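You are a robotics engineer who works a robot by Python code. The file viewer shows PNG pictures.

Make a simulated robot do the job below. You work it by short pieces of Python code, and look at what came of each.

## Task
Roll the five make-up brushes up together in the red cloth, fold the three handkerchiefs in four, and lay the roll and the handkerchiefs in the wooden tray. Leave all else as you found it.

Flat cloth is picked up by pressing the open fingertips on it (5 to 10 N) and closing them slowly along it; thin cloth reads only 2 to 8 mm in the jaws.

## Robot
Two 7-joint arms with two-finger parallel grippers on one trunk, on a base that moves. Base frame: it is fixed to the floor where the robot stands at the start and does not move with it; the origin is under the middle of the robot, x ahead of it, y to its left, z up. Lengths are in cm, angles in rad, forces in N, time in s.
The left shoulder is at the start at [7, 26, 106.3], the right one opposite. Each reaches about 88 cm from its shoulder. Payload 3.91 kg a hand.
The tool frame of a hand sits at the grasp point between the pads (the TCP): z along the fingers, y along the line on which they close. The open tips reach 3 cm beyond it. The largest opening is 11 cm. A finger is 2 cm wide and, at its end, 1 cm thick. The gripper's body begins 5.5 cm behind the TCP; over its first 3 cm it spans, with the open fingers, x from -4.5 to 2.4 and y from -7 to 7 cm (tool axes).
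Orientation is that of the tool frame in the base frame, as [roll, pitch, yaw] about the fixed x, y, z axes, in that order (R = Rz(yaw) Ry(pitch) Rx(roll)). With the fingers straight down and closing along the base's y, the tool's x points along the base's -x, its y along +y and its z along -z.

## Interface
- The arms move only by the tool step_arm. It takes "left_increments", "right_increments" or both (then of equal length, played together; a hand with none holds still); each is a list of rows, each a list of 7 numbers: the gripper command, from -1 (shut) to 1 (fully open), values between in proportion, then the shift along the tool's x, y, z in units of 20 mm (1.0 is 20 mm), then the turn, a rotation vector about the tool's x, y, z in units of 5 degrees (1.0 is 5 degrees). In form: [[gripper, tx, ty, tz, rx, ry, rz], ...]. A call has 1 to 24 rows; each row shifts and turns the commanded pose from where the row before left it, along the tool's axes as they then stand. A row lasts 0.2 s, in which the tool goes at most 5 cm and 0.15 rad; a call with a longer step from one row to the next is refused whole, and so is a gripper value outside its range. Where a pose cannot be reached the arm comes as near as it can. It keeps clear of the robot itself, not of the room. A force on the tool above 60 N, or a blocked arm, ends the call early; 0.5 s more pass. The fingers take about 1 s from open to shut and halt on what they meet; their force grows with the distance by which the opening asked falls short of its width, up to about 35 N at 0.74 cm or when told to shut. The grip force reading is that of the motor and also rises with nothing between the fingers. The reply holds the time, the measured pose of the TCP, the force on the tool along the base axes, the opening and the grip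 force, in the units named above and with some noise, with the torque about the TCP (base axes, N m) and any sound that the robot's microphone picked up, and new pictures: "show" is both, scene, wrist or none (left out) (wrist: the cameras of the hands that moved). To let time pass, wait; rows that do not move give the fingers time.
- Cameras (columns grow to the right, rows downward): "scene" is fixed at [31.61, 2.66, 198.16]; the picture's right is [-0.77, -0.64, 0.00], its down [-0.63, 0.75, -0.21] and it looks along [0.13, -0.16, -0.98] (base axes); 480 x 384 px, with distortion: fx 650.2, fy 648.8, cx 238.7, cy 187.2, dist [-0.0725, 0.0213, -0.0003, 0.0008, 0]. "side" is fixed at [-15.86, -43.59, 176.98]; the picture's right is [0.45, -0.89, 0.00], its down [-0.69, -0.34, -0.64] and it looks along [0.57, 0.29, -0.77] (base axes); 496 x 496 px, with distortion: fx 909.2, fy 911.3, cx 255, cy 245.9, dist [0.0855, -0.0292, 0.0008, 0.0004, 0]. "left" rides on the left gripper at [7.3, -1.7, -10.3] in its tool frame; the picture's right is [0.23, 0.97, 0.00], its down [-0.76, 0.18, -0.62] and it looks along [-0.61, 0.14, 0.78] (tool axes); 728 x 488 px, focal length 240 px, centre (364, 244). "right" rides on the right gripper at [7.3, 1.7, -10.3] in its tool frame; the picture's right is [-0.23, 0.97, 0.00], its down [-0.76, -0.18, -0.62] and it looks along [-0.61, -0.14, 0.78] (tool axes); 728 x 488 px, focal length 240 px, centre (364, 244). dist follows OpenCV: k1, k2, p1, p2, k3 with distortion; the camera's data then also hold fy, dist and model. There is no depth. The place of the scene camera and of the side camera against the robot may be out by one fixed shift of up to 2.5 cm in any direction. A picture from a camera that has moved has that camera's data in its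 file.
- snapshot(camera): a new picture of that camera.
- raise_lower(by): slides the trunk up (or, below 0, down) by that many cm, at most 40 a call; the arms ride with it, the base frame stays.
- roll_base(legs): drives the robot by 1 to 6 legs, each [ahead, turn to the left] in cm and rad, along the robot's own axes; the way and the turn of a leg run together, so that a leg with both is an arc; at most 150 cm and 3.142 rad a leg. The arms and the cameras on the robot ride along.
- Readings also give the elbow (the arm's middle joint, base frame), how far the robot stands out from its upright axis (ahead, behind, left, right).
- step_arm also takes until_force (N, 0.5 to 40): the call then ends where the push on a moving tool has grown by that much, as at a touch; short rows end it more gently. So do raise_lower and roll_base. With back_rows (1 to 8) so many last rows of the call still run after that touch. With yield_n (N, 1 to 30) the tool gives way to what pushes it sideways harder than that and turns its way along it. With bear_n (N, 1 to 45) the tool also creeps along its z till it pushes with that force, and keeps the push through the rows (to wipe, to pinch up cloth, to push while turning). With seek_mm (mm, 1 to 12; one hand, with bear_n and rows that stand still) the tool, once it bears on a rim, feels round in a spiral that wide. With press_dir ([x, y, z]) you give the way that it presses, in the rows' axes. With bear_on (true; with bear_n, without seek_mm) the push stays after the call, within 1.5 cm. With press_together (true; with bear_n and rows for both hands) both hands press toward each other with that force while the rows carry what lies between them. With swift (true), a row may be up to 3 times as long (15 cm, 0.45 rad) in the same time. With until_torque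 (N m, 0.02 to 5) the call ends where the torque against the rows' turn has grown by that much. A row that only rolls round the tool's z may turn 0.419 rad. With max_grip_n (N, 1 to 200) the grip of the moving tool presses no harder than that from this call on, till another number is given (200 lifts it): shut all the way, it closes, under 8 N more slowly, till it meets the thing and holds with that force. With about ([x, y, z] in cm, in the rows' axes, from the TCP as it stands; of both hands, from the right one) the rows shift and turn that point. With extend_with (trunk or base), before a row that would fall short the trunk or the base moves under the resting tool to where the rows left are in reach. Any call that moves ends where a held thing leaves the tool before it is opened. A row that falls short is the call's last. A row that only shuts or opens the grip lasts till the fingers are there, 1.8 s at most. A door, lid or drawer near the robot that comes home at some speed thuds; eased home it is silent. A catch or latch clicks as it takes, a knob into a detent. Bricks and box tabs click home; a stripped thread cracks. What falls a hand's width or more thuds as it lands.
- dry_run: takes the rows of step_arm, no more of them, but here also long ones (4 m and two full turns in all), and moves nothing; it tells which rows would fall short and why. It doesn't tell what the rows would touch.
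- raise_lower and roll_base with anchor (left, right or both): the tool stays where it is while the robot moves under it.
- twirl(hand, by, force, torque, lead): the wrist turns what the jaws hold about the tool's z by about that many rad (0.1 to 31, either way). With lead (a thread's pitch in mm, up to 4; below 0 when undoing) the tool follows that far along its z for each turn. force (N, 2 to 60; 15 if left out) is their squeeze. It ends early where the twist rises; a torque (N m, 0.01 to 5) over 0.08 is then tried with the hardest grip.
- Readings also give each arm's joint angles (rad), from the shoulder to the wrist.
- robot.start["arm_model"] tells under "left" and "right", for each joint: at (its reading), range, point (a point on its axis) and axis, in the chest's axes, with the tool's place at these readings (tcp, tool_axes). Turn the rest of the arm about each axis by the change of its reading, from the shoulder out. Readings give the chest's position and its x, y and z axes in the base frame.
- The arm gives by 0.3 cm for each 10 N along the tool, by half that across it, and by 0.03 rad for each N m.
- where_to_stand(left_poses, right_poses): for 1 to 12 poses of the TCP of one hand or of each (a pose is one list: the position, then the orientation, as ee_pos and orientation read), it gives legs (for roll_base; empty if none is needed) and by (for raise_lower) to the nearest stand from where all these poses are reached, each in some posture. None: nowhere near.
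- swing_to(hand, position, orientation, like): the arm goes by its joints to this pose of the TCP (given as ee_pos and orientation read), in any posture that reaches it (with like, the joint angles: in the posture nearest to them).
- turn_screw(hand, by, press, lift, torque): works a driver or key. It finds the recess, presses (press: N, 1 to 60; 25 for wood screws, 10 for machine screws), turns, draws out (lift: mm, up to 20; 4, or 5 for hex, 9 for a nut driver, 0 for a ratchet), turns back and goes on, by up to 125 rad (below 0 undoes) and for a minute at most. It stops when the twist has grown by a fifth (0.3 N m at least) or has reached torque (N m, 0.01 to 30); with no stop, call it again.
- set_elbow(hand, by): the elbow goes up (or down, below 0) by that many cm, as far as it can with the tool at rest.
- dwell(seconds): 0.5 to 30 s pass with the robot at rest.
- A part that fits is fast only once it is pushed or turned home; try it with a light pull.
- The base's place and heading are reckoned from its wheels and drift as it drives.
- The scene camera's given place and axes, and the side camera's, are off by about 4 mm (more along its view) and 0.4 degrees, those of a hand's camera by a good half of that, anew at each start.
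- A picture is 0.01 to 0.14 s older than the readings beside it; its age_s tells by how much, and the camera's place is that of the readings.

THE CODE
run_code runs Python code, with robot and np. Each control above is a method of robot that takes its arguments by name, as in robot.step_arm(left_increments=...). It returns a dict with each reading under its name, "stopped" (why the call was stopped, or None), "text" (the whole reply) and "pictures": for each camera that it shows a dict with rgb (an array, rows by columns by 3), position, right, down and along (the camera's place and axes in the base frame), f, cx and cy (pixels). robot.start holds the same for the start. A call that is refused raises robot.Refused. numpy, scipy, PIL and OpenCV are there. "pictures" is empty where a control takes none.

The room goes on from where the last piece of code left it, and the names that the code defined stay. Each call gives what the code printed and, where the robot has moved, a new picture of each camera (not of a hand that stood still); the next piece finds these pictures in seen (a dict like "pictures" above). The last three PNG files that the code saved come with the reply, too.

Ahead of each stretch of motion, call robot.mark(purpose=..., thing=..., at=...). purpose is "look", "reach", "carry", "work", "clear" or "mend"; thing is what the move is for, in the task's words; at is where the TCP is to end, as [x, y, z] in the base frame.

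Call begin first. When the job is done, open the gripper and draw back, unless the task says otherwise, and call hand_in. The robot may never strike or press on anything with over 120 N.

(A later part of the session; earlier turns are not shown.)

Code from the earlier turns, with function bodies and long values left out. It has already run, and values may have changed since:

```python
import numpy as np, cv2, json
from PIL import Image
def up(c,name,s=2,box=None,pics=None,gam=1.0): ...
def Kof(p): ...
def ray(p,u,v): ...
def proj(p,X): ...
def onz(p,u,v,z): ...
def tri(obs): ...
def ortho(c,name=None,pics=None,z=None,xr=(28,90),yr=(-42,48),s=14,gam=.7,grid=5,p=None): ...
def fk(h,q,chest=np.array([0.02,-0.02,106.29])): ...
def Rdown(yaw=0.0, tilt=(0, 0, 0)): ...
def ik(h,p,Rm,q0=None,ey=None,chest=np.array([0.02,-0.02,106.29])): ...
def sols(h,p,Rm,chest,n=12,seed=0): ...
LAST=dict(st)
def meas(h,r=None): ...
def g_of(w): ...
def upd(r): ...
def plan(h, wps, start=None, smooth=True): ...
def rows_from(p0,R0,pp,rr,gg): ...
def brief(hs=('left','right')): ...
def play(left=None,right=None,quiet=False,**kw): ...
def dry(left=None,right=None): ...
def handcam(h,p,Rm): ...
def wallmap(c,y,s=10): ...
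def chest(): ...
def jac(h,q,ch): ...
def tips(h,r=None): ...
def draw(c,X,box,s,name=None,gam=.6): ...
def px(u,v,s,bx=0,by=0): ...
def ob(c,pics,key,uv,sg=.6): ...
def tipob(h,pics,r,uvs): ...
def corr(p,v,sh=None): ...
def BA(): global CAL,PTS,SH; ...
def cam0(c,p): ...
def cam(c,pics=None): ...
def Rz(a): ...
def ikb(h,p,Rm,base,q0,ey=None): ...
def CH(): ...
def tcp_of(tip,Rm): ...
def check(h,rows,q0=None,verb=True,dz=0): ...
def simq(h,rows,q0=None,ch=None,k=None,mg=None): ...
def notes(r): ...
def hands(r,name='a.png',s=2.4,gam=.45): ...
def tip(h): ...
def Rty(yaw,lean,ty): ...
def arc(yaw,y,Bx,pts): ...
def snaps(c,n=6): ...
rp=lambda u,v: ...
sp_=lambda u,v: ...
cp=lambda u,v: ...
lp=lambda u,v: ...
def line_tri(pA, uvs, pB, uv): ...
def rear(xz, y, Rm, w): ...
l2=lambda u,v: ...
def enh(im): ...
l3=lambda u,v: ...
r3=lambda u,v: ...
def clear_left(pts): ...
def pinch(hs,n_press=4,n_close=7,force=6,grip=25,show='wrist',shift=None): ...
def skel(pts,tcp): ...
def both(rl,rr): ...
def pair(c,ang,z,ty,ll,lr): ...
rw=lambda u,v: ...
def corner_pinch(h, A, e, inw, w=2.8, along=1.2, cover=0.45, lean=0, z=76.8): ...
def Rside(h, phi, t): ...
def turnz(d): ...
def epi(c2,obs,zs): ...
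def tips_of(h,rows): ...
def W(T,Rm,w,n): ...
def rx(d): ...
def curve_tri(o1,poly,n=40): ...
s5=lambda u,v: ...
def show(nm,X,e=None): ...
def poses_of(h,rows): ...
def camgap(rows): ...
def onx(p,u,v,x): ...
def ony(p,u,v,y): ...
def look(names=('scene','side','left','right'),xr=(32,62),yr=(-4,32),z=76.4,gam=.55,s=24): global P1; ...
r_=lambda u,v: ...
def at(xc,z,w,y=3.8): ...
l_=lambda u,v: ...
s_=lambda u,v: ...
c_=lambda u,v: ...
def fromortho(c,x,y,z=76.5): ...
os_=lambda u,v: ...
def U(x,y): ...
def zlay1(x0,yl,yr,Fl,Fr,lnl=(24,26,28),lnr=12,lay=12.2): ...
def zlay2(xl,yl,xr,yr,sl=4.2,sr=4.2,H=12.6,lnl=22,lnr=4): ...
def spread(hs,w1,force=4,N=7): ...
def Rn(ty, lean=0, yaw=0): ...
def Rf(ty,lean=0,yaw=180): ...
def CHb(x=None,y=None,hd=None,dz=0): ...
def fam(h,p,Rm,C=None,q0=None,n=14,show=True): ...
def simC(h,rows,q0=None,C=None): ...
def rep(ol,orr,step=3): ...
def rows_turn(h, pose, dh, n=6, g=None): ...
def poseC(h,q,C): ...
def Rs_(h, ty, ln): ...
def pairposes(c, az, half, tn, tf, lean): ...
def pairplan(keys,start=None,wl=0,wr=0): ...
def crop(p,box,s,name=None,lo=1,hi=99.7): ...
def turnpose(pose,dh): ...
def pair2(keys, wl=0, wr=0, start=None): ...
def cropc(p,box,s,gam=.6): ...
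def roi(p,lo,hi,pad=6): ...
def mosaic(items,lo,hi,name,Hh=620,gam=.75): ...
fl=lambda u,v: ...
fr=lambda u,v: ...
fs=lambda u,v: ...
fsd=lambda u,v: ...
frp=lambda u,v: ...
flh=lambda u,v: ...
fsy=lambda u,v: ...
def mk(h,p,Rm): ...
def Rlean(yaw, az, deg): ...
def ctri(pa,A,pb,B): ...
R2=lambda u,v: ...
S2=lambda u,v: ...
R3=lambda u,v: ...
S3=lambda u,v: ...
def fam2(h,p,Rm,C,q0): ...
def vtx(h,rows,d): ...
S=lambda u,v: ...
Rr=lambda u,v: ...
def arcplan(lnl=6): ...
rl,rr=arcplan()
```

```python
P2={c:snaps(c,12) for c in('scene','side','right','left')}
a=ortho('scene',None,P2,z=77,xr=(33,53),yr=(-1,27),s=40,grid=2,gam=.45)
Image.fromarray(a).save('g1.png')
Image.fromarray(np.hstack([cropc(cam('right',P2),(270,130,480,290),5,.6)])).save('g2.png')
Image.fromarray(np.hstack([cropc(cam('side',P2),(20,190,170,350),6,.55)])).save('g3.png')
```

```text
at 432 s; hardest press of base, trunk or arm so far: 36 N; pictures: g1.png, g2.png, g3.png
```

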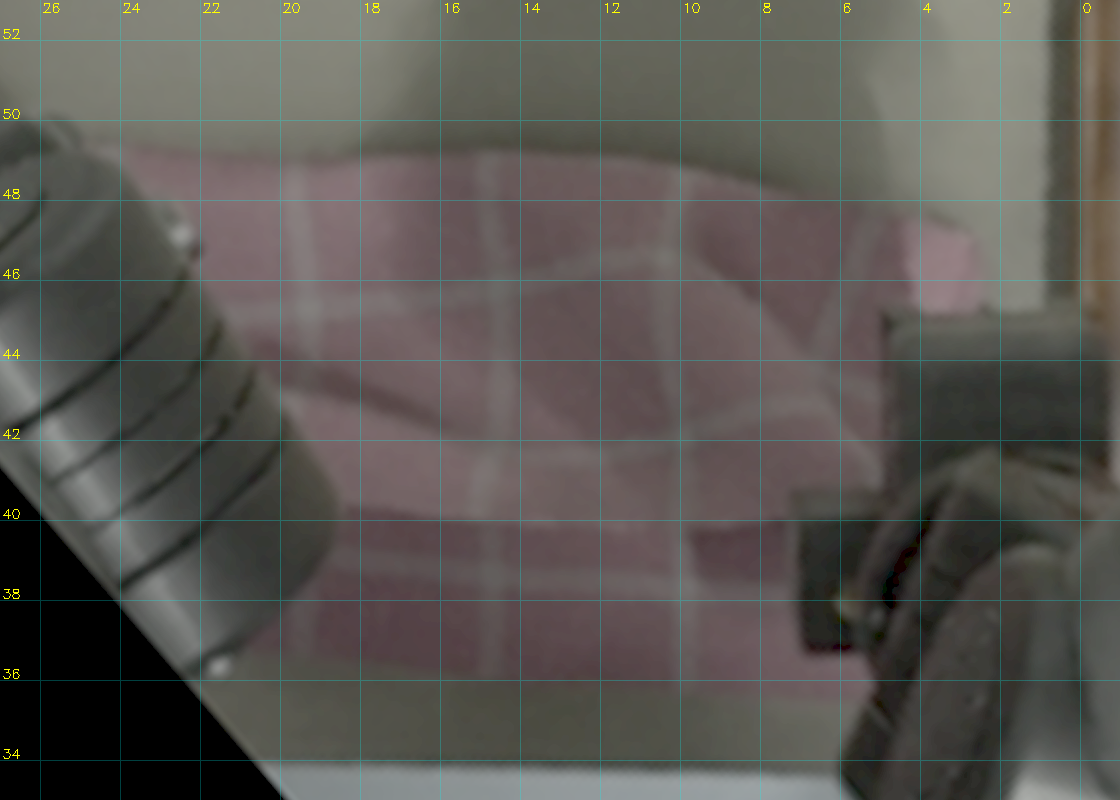

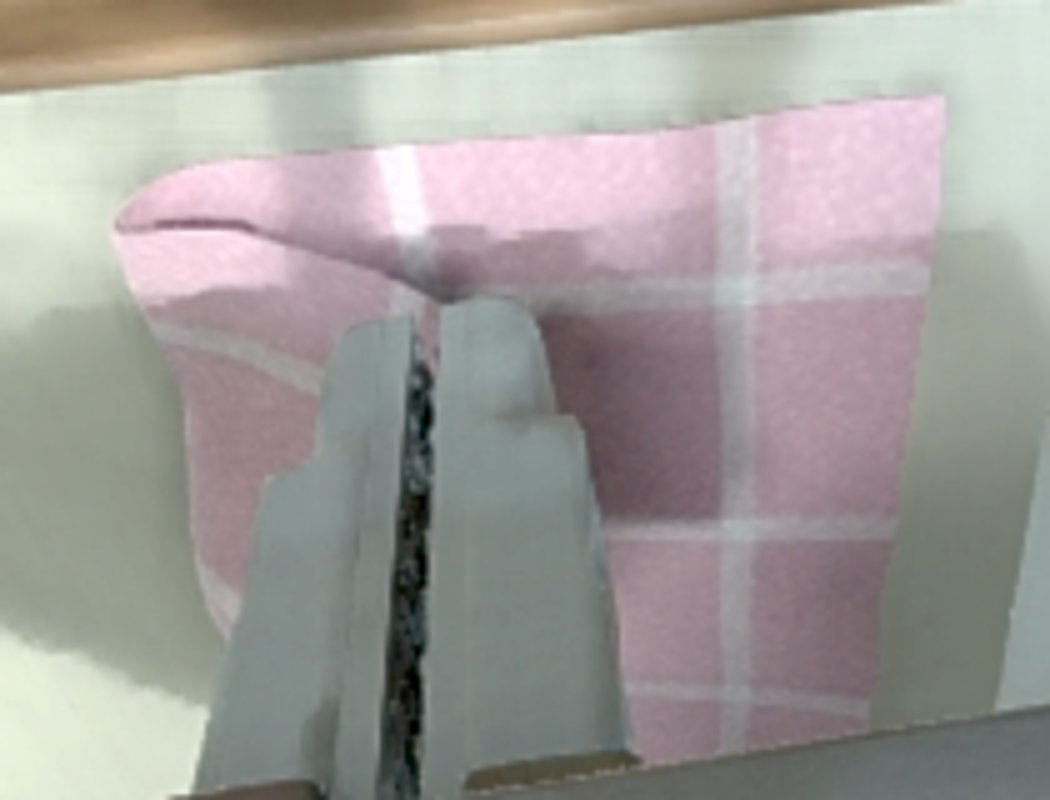

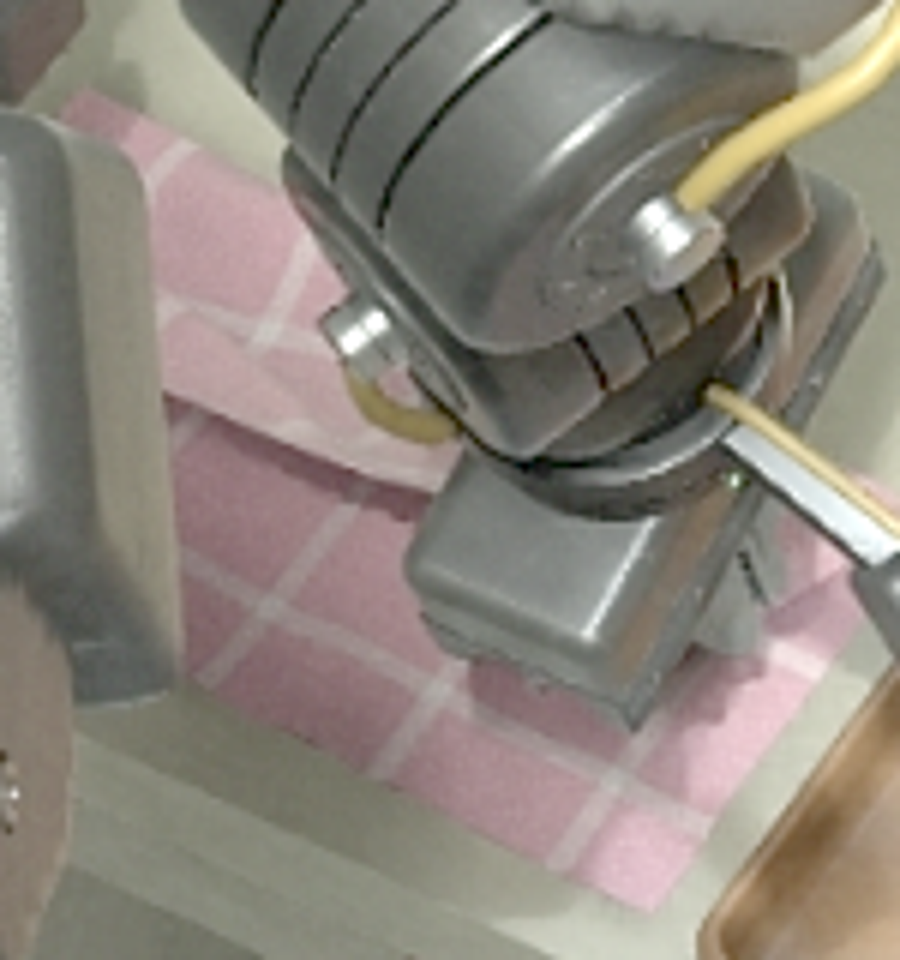

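```python
p,Rm=meas('left')
for s in fam2('left',p,Rm,CH(),LAST['left_joint angles']): print(s)
Rm=Rty(-90,3,0)
for s in fam2('left',tcp_of((42.3,26.5,76.3),Rm),Rm,CH(),LAST['left_joint angles']): print(s)
Rm=Rty(-90,3,0)
for s in fam2('left',tcp_of((40.3,26.5,76.3),Rm),Rm,CH(),LAST['left_joint angles']): print(s)
```

```text
q3 -2.1 elb [ 22.  32. 117.] gaps [2.7 6.2] q5 -1.19
q3 -2.3 elb [ 21.  29. 120.] gaps [5.7 6.7] q5 -0.95
q3 -2.5 elb [ 21.  25. 123.] gaps [9.7 6.9] q5 -0.69
q3 -1.8 elb [ 22.  37. 109.] gaps [-2.6  4.3] q5 -1.44
q3 -2.1 elb [ 22.  35. 114.] gaps [-0.2  4.3] q5 -1.13
q3 -2.3 elb [ 22.  33. 117.] gaps [2.4 4.3] q5 -0.90
q3 -2.5 elb [ 22.  29. 120.] gaps [5.7 4.3] q5 -0.65
q3 -1.8 elb [ 21.  39. 109.] gaps [-3.7  5.4] q5 -1.43
q3 -2.1 elb [ 21.  36. 115.] gaps [-1.2  5.4] q5 -1.12
q3 -2.3 elb [ 21.  33. 118.] gaps [1.5 5.4] q5 -0.89
q3 -2.5 elb [ 21.  30. 121.] gaps [5.  5.4] q5 -0.64
at 432 s; hardest press of base, trunk or arm so far: 36 N; pictures: none, as the robot has not moved
```

```python
robot.mark(purpose='work',thing='pink handkerchief',at=[42.3,26.3,80.1])
upd(robot.set_elbow(hand='left',by=6));brief(['left'])
rl=plan('left',[W((42.3,26.5,77.1),Rty(-90,4,0),0,5)])
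rr=plan('right',[W((38.9,2.75,77.3),Rty(90,5,-18),0,5)])
if both(rl,rr) and LAST['left_elbow'][1]<27:
    r=play(rl,rr,show='none')
    print(tip('left'),tip('right'))
    look(xr=(32,56),yr=(-2,32))
```

```text
left pos [42.86 25.97 82.79] F [0.7 0.5 0. ] w 0.2 gf 32.8 elb [ 21.3  26.  122.4] q [ 2.31 -0.06 -2.46  1.75 -0.74  0.44  1.15]
left: end elbow [ 21.59  32.05 117.73] q [ 2.15  0.09 -2.29  1.68 -0.92  0.47  0.98] err 0.00 elbow ymax/xmax 32.0/21.6 gaps wall/dryer [2.85 4.71]
right: end elbow [ 45.04  -9.74 120.12] q [ 2.2  -0.06 -1.96  2.35 -1.12  0.02  2.86] err 0.00 elbow ymax/xmax -9.7/46.3
arm-arm min 20.6 end 24.0
dry: every row is in reach
left pos [42.34 26.42 80.08] F [ 0.6  0.3 -0.2] w 0.2 gf 32.6 elb [ 21.6  31.3 118.5] q [ 2.17  0.06 -2.35  1.68 -0.85  0.49  1.01]
right pos [38.07  2.53 80.15] F [-0.5  0.1  0.3] w 0.17 gf 35.4 elb [ 45.4  -9.8 120. ] q [ 2.2  -0.05 -1.96  2.35 -1.13  0.02  2.85]
[42.33 26.62 77.09] [38.98  2.79 77.3 ]
at 435 s; hardest press of base, trunk or arm so far: 36 N; pictures: scene, right, left, side, g1.png, g2.png, g3.png
```

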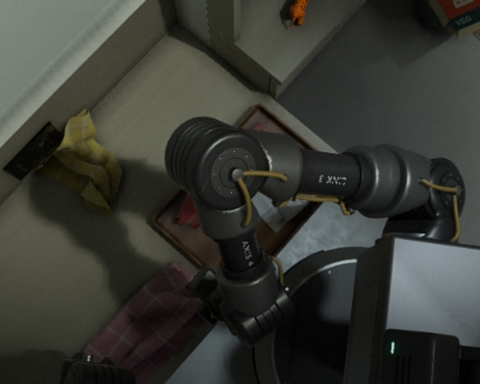

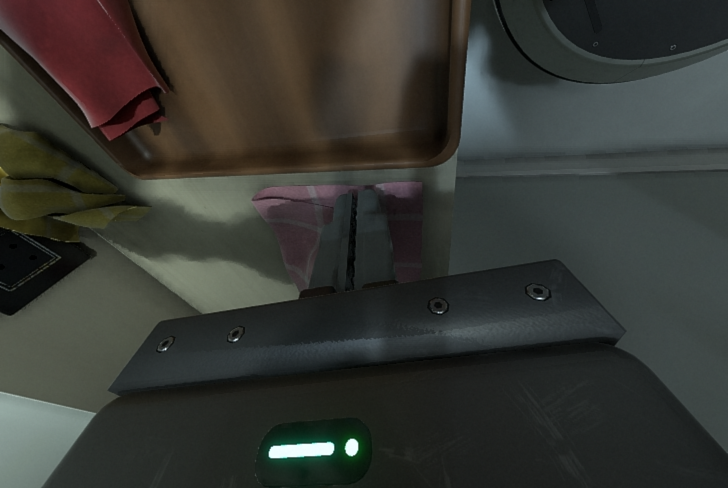

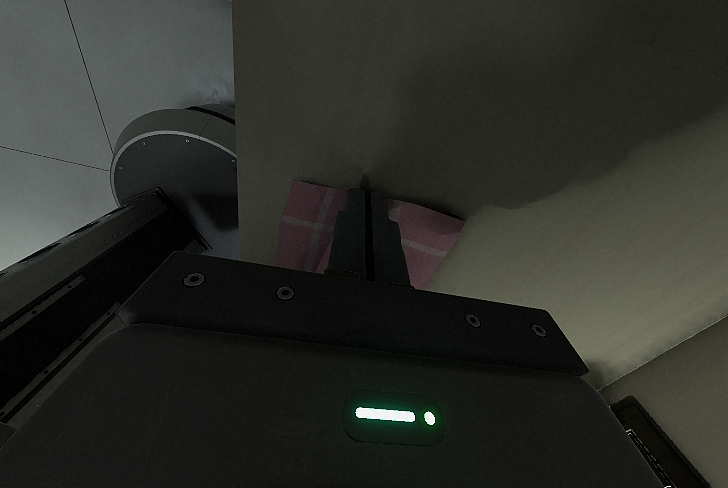

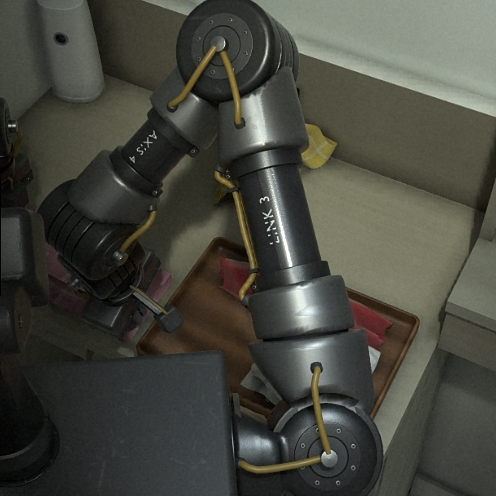

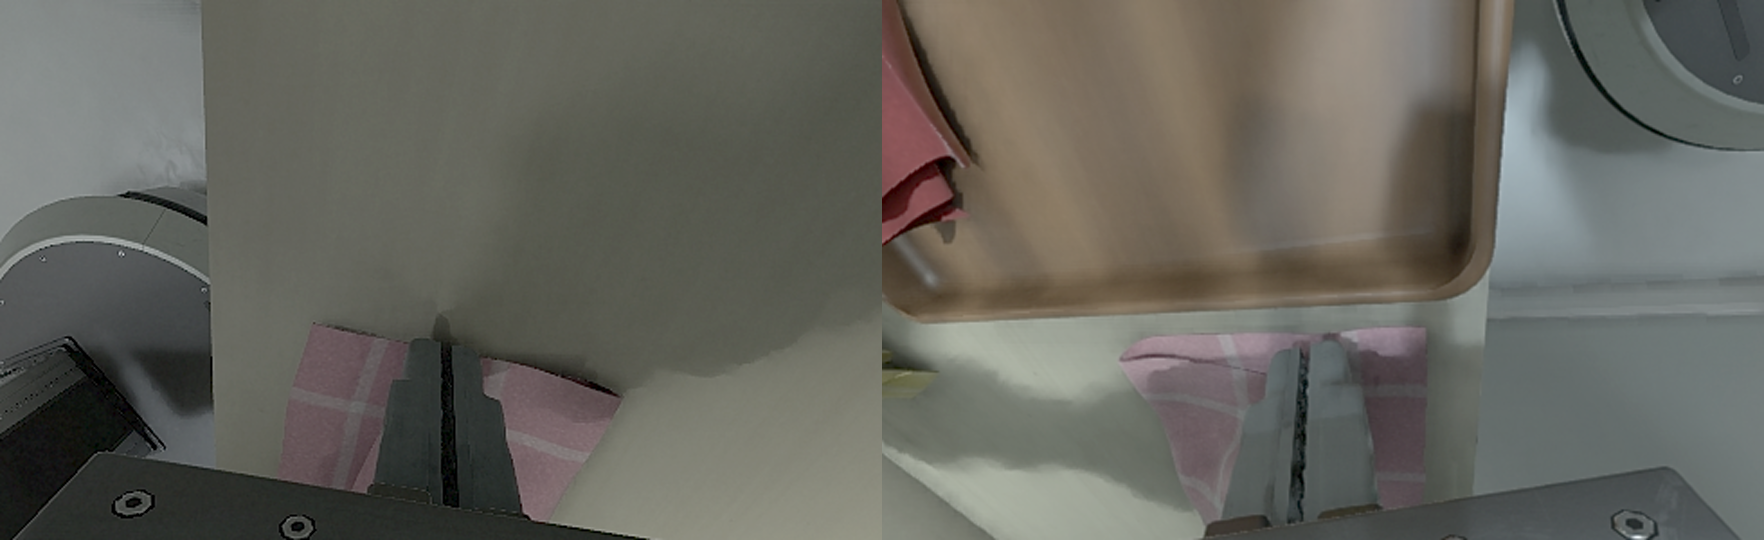

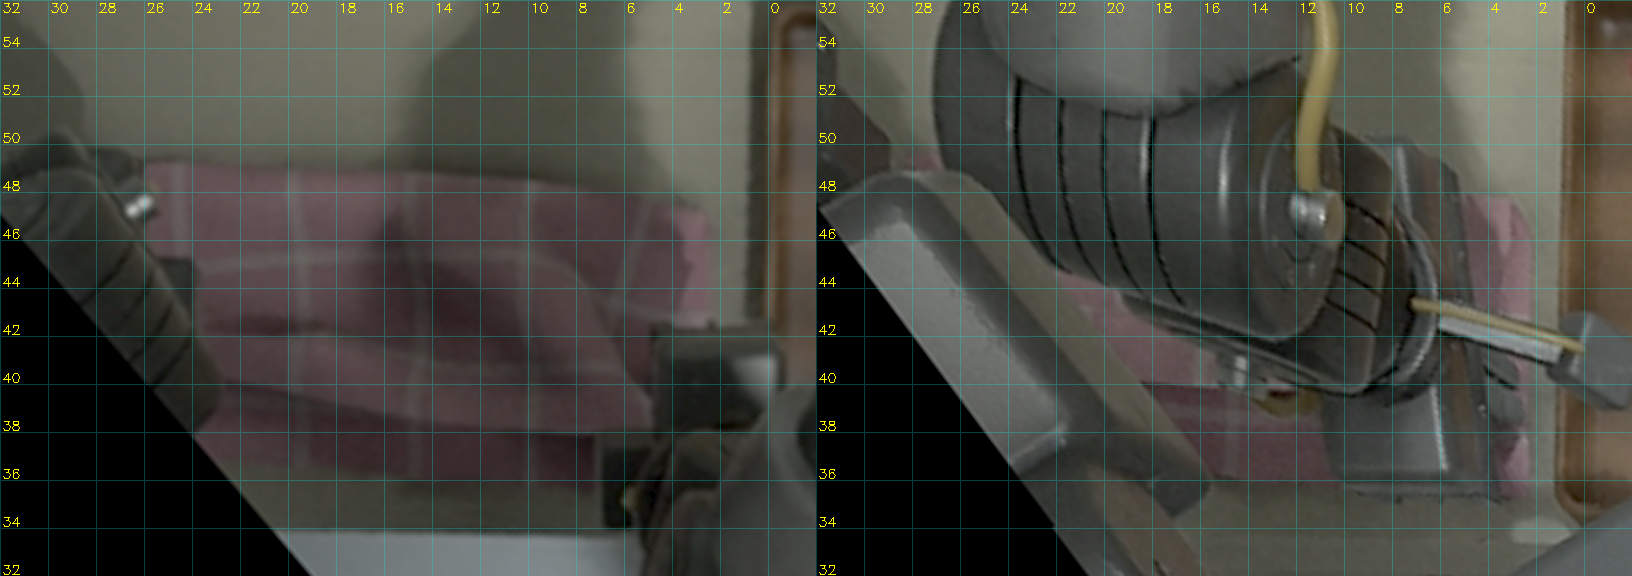

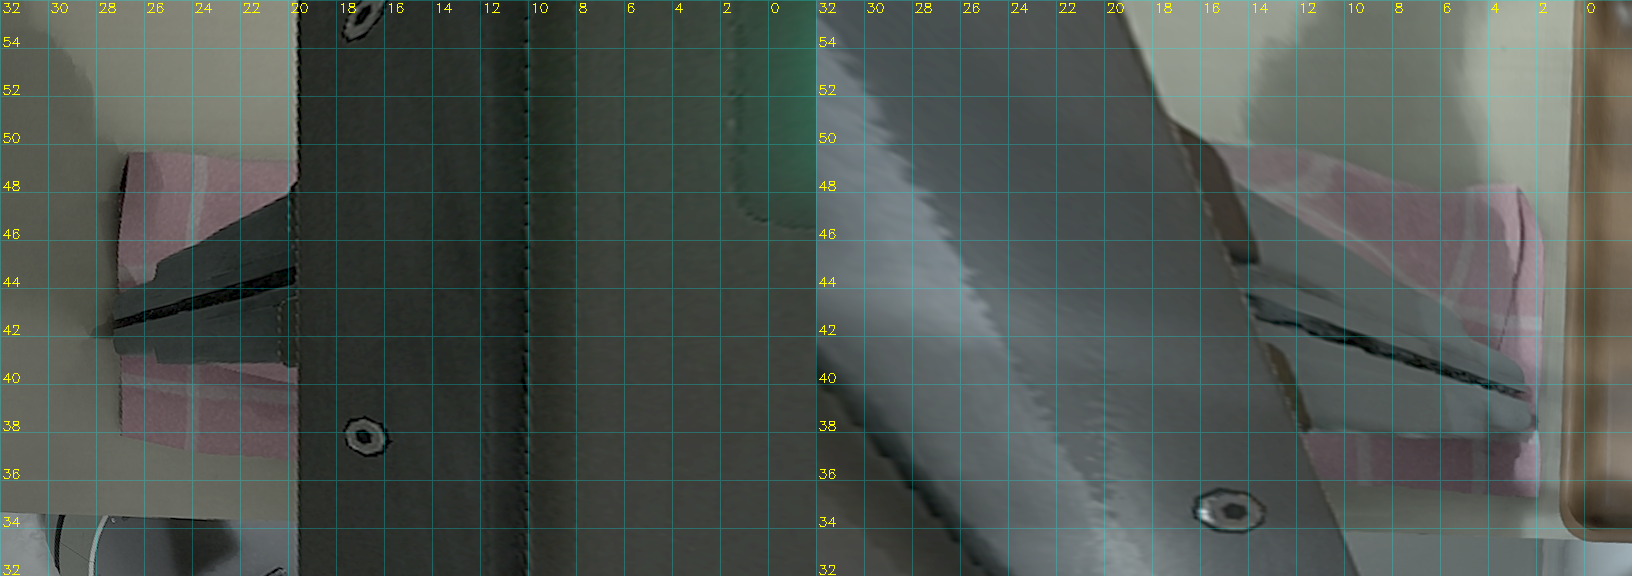

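```python
rr=plan('right',[W((37.5,2.7,77.6),Rty(90,5,-18),3.0,5),W((35.6,2.4,80.8),Rty(90,5,-15),3.0,4),W((37.5,2.0,85),Rty(100,3,-4),3.4,4),W((44,3.0,88),Rty(125,0,4),3.4,5)])
if both(None,rr):
    robot.mark(purpose='clear',thing='pink handkerchief',at=[44,3,91])
    r=play(None,rr,show='none')
    look(xr=(32,56),yr=(-2,32))
```

```text
right: end elbow [ 48.78 -21.36 123.55] q [ 2.32  0.26 -1.99  1.97 -1.04  0.64  1.67] err 0.00 elbow ymax/xmax -8.9/48.8
arm-arm min 20.6 end 20.6
dry: every row is in reach
right pos [44.1   3.04 91.06] F [-0.2  0.2 -0.5] w 3.27 gf 0.0 elb [ 49.4 -21.4 122.7] q [ 2.3   0.27 -1.93  1.97 -1.1   0.64  1.67]
at 439 s; hardest press of base, trunk or arm so far: 36 N; pictures: scene, right, side, g1.png, g2.png, g3.png
```

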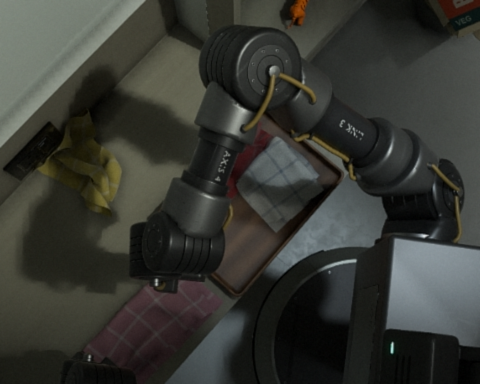

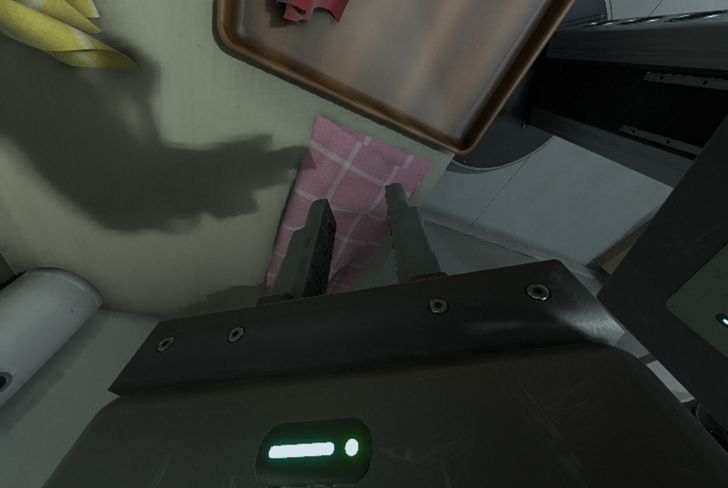

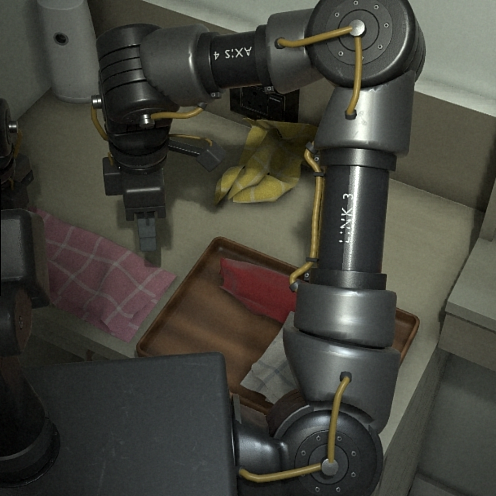

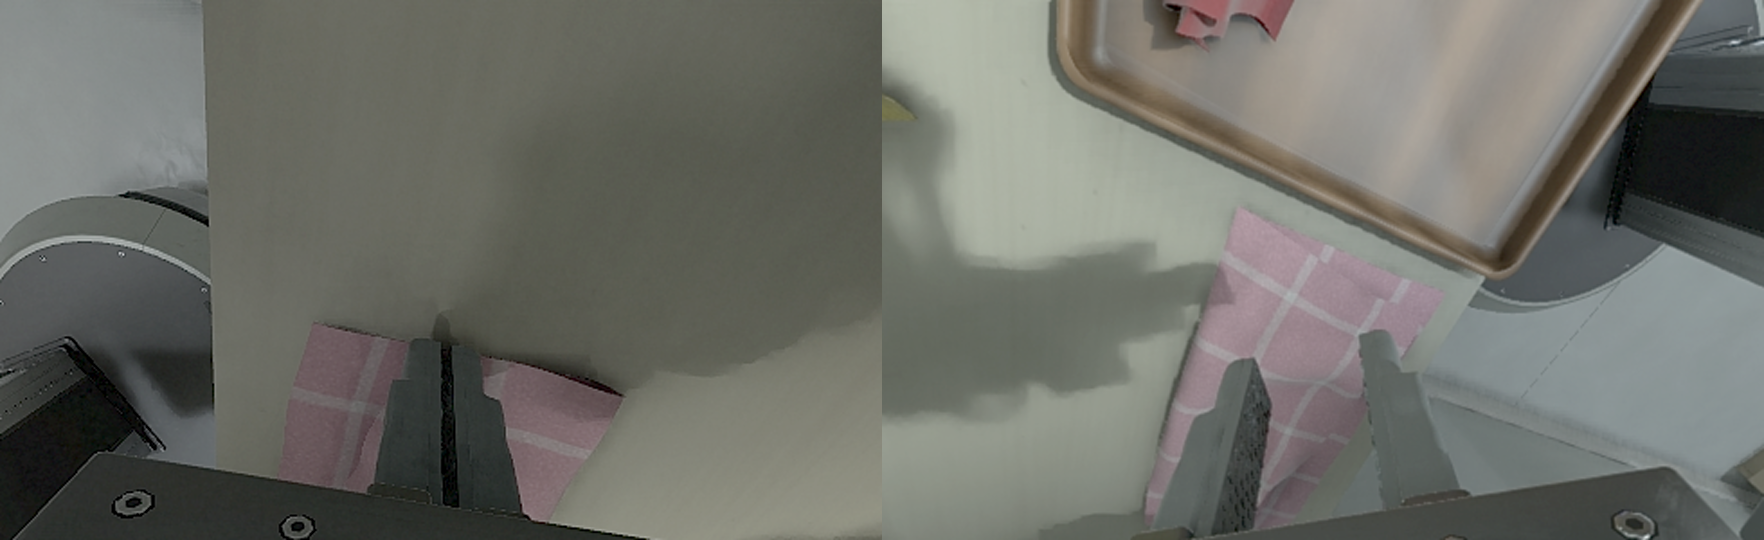

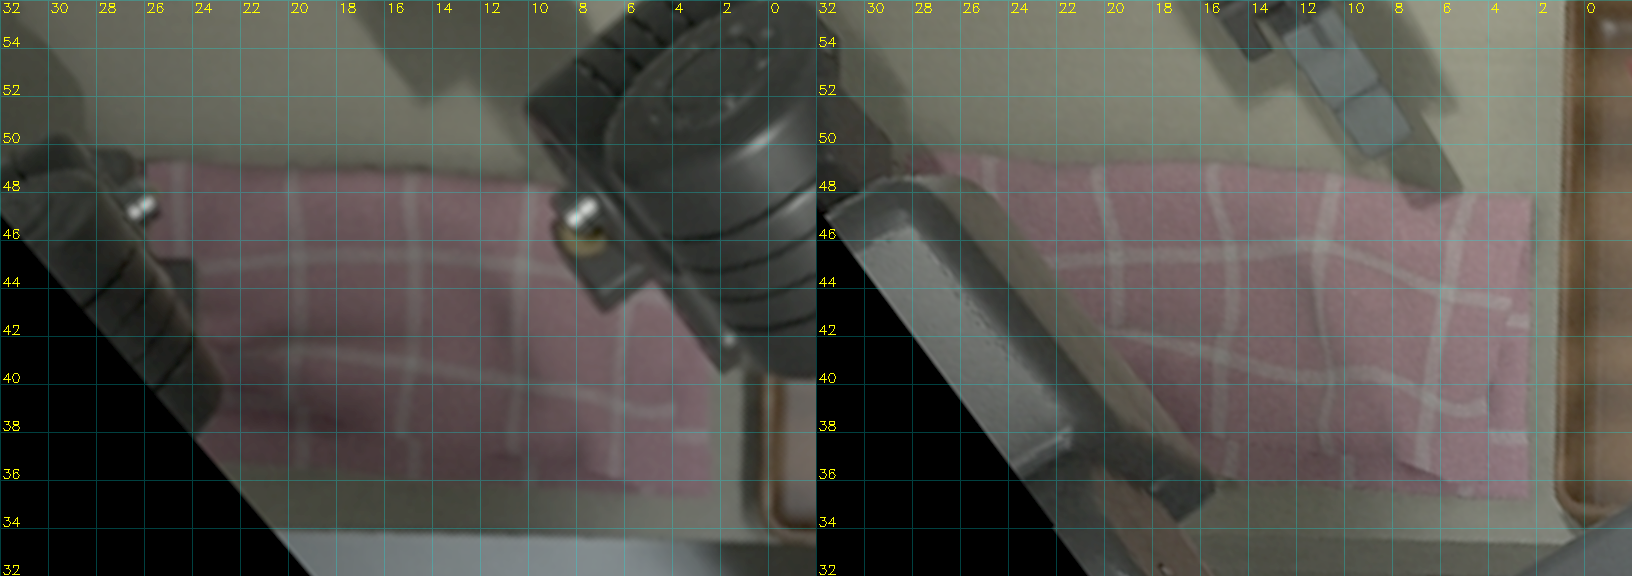

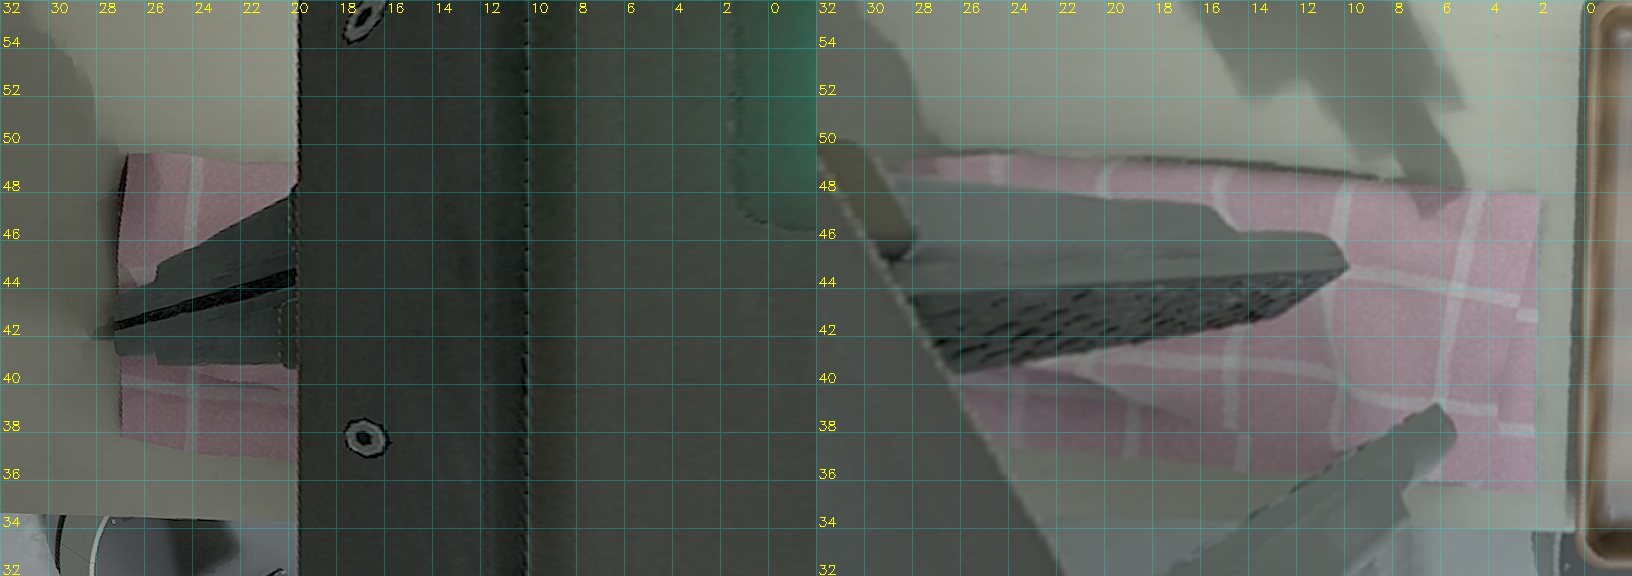

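```python
P2={c:snaps(c,14) for c in('left','right')}
Image.fromarray(cropc(cam('left',P2),(265,165,475,285),7,.42)).save('g1.png')
Image.fromarray(cropc(cam('right',P2),(255,200,415,310),8,.5)).save('g2.png')
```

```text
at 439 s; hardest press of base, trunk or arm so far: 36 N; pictures: g1.png, g2.png
```

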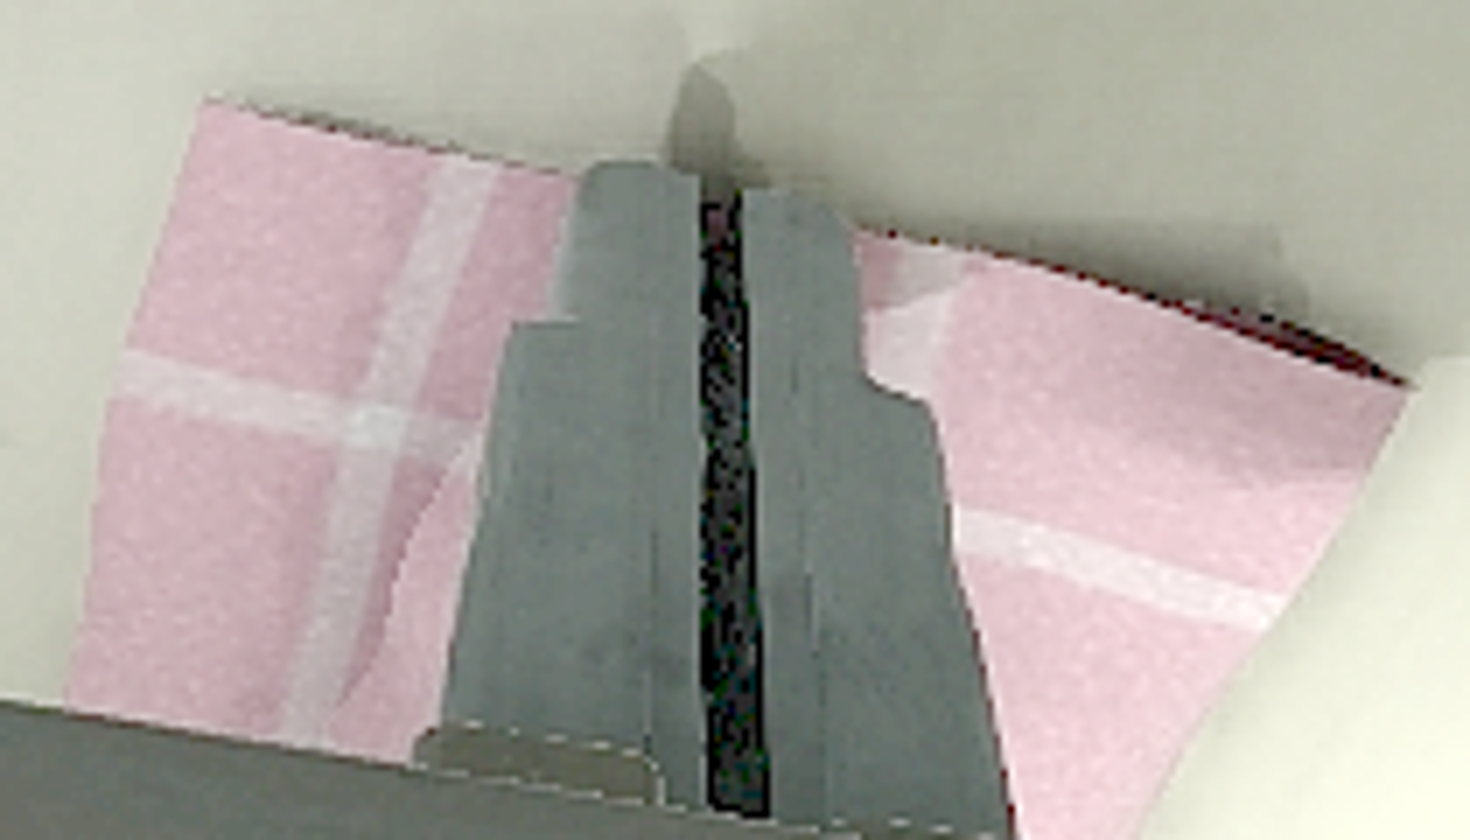

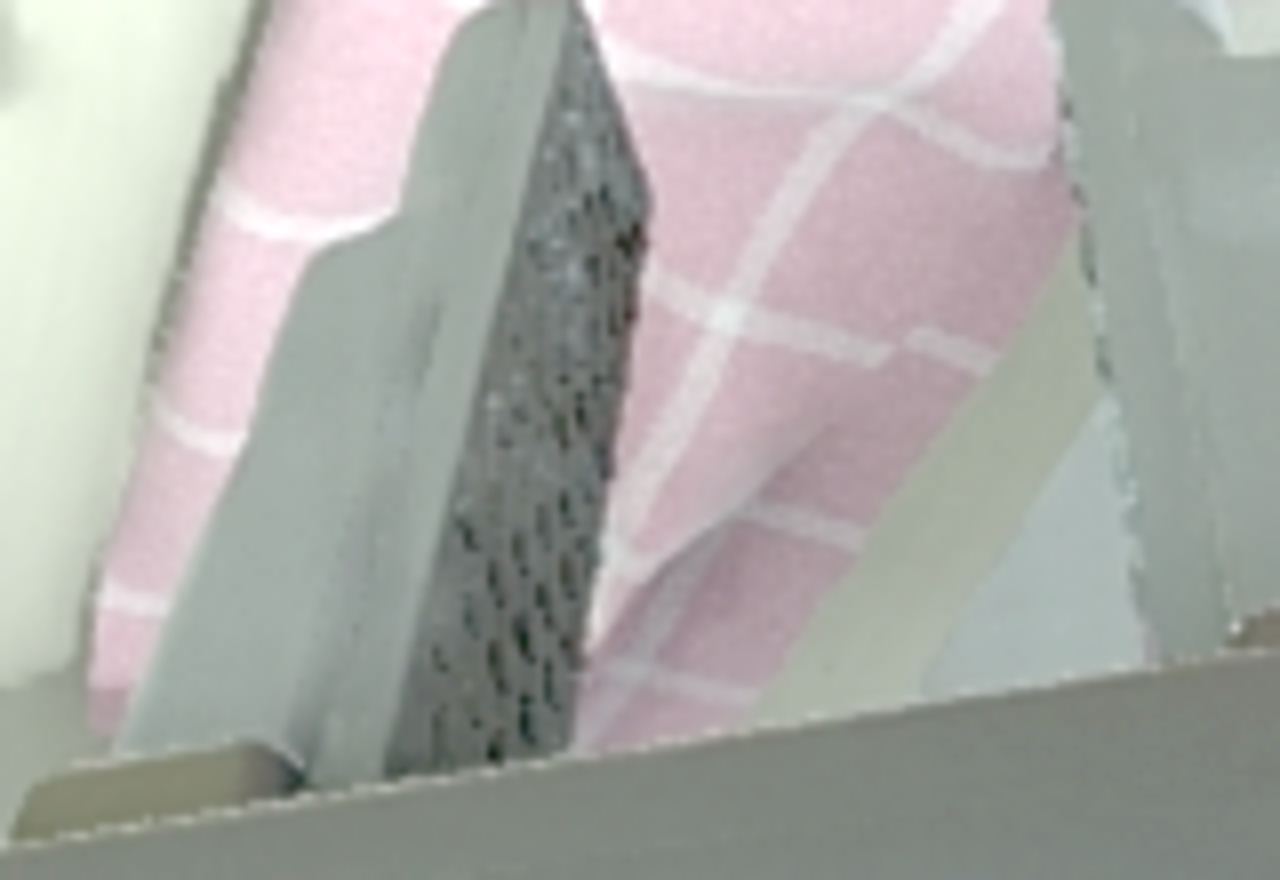

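```python
robot.mark(purpose='work',thing='pink handkerchief',at=[40.3,26.4,79.3])
r=spread(['left'],{'left':4.2},force=6,N=8)
print(tip('left'))
P2={c:snaps(c,10) for c in('left','right','scene')}
Image.fromarray(cropc(cam('left',P2),(265,150,475,290),6,.42)).save('g1.png')
Image.fromarray(np.hstack([ortho(c,None,P2,z=76.5,xr=(33,53),yr=(10,31),s=36,grid=2,gam=.5) for c in('left','scene')])).save('g2.png')
```

```text
left pos [40.32 26.4  79.25] F [0.  1.1 7. ] w 4.16 gf 0.1 elb [ 20.7  32.5 118.5] q [ 2.17  0.1  -2.34  1.78 -0.85  0.42  1.04]
[40.34 26.61 76.26]
at 442 s; hardest press of base, trunk or arm so far: 36 N; pictures: scene, left, side, g1.png, g2.png
```

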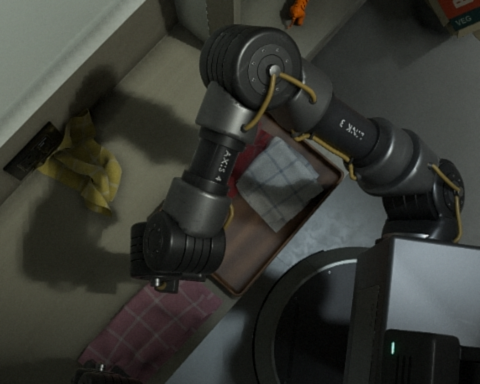

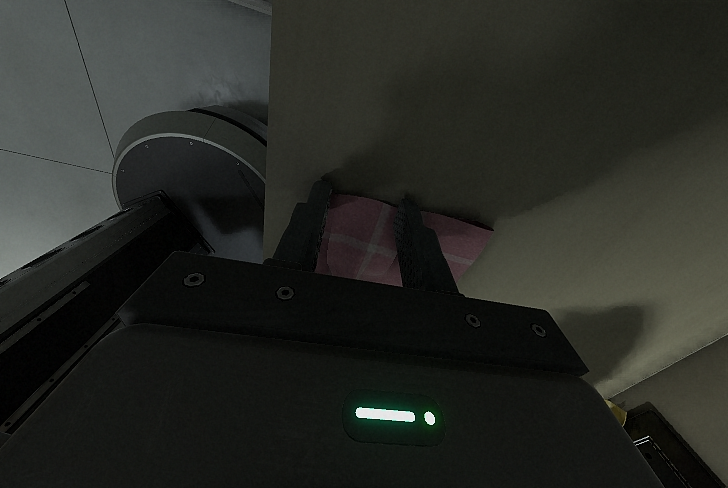

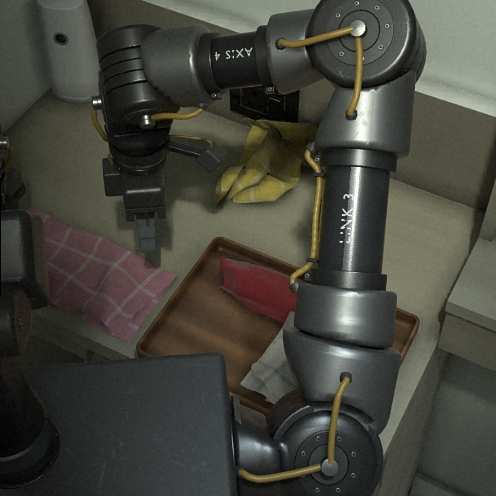

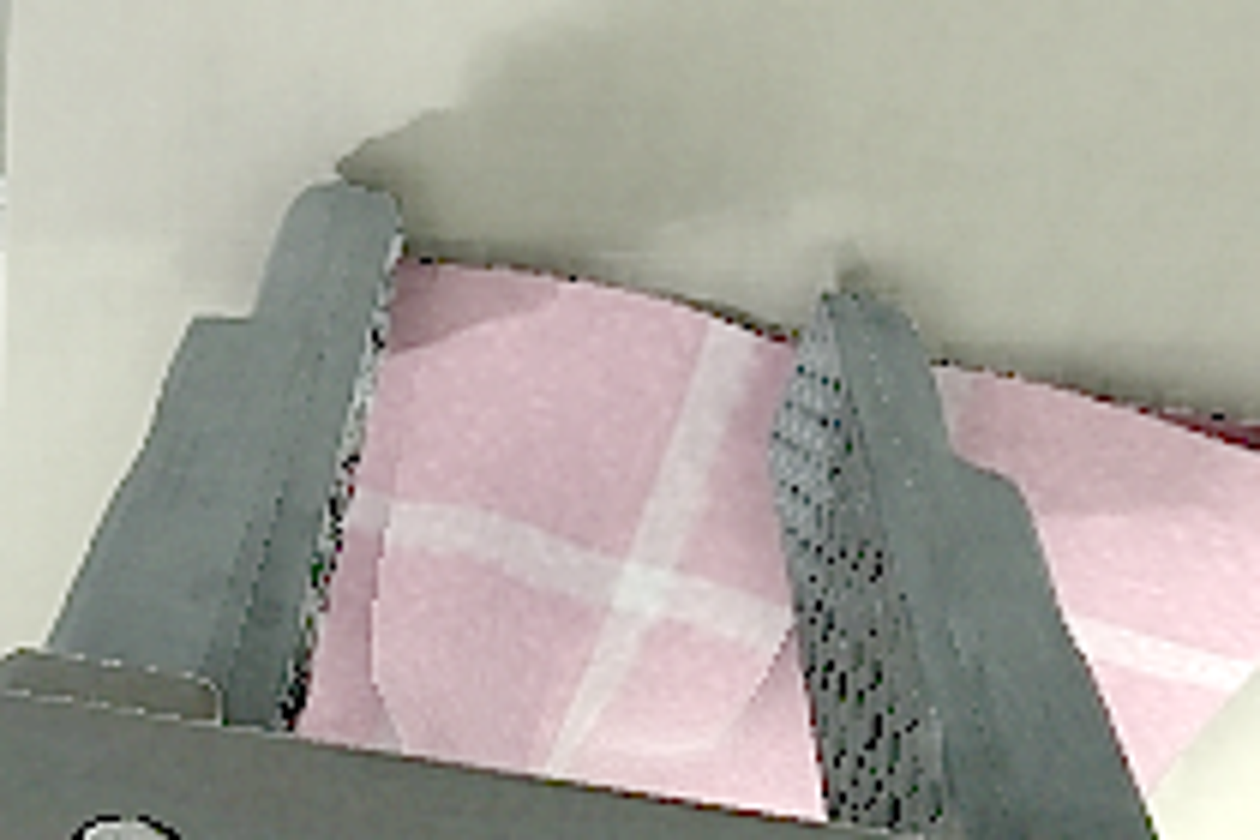

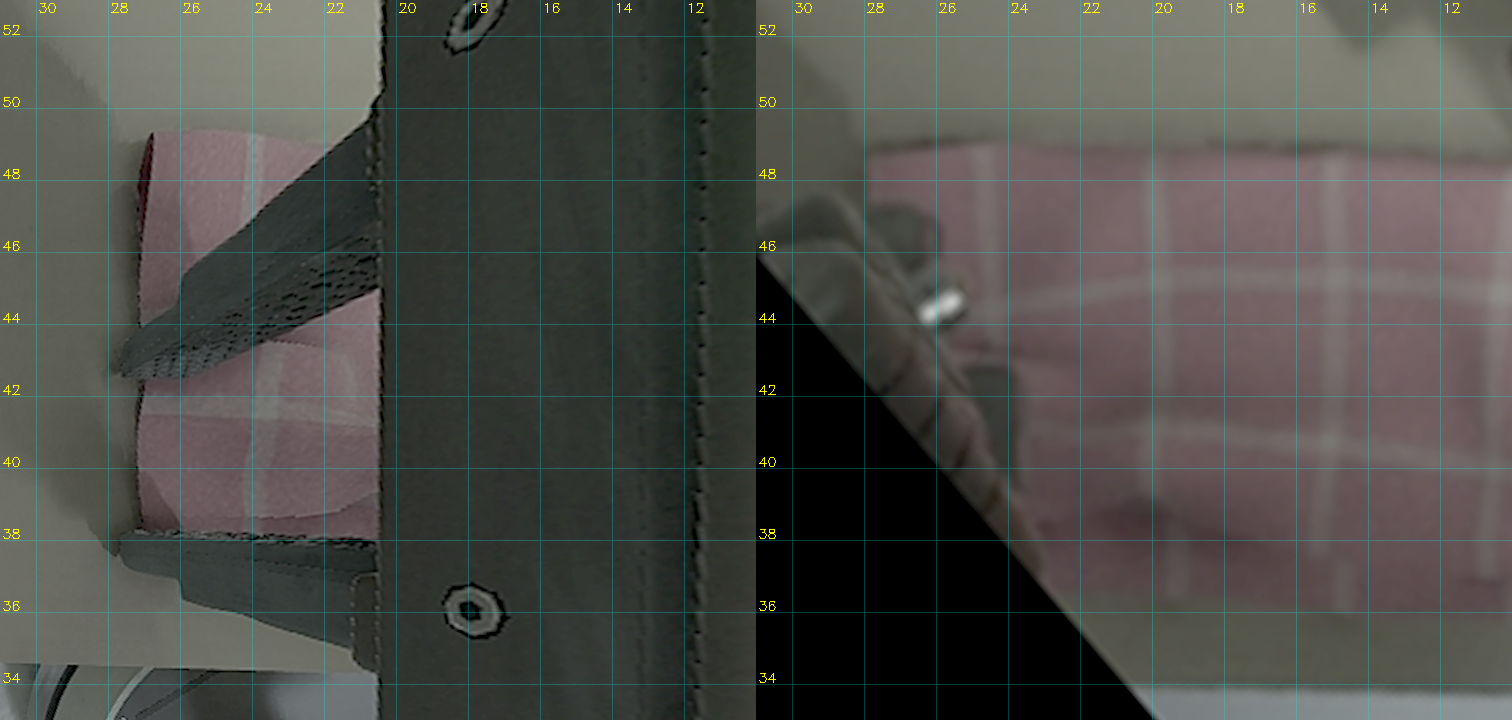

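```python
rl=plan('left',[W((40.4,26.3,79.5),Rty(-88,6,0),4.2,3),W((39.5,22,85),Rty(-62,8,-2),3.6,6),W((36.4,13.6,83.5),Rn(4,0,-4),3.4,10)])
rr=plan('right',[W((47.5,6,87),Rty(145,0,6),3.4,8),W((48.8,13.6,83.5),Rf(6,0,177),3.4,11)])
print(both(rl,rr),camgap(rl))
rep(check('left',rl,verb=False),check('right',rr,verb=False),2)
```

```text
left: end elbow [ 20.1   32.22 119.48] q [ 2.17  0.13 -1.82  2.01 -1.13  0.39  2.86] err 0.00 elbow ymax/xmax 32.6/20.6 gaps wall/dryer [2.28 5.86]
right: end elbow [ 46.71 -11.13 119.4 ] q [ 2.19 -0.01 -2.19  1.48 -0.93  0.77  0.57] err 0.00 elbow ymax/xmax -11.1/49.4
arm-arm min 13.3 end 13.9
dry: every row is in reach
left camera: gap to dryer 5.6, ymax 32.8, zmin 90.7
True None
0 [ 2.17  0.11 -2.31  1.77 -0.9   0.42  1.05] [ 21.  33. 118.] 0.0 | [ 2.3   0.27 -1.94  1.96 -1.09  0.64  1.62] [ 49. -21. 123.] 0.0 21.0
2 [ 2.2   0.11 -2.25  1.76 -0.98  0.46  1.05] [ 20.  32. 120.] 0.0 | [ 2.29  0.26 -1.97  1.92 -1.09  0.65  1.49] [ 49. -21. 122.] 0.0 20.0
4 [ 2.23  0.12 -2.18  1.77 -1.04  0.47  1.21] [ 19.  32. 120.] 0.0 | [ 2.28  0.24 -2.    1.85 -1.08  0.66  1.35] [ 49. -20. 122.] 0.0 19.4
6 [ 2.26  0.11 -2.12  1.8  -1.08  0.49  1.4 ] [ 19.  31. 122.] 0.0 | [ 2.27  0.22 -2.04  1.79 -1.07  0.68  1.22] [ 49. -19. 122.] 0.0 18.2
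8 [ 2.28  0.1  -2.07  1.83 -1.11  0.49  1.6 ] [ 19.  30. 122.] 0.0 | [ 2.26  0.19 -2.06  1.74 -1.05  0.7   1.11] [ 49. -18. 122.] 0.0 16.6
10 [ 2.26  0.1  -2.02  1.85 -1.12  0.49  1.85] [ 19.  31. 122.] 0.0 | [ 2.24  0.15 -2.09  1.68 -1.03  0.71  0.99] [ 49. -17. 121.] 0.0 15.1
12 [ 2.24  0.1  -1.96  1.9  -1.13  0.48  2.11] [ 19.  31. 121.] 0.0 | [ 2.23  0.1  -2.12  1.62 -1.    0.72  0.88] [ 48. -15. 121.] 0.0 13.7
14 [ 2.22  0.1  -1.91  1.95 -1.13  0.45  2.38] [ 20.  31. 121.] 0.0 | [ 2.21  0.05 -2.15  1.55 -0.98  0.74  0.77] [ 48. -13. 120.] 0.0 13.3
16 [ 2.19  0.11 -1.86  1.99 -1.12  0.42  2.64] [ 20.  31. 120.] 0.0 | [ 2.2   0.01 -2.18  1.5  -0.95  0.76  0.67] [ 47. -12. 120.] 0.0 13.5
18 [ 2.17  0.13 -1.82  2.01 -1.13  0.39  2.86] [ 20.  32. 119.] 0.0 | [ 2.19 -0.01 -2.19  1.48 -0.93  0.77  0.57] [ 47. -11. 119.] 0.0 13.9
18 [ 2.17  0.13 -1.82  2.01 -1.13  0.39  2.86] [ 20.  32. 119.] 0.0 | [ 2.19 -0.01 -2.19  1.48 -0.93  0.77  0.57] [ 47. -11. 119.] 0.0 13.9
at 442 s; hardest press of base, trunk or arm so far: 36 N; pictures: scene, side
```

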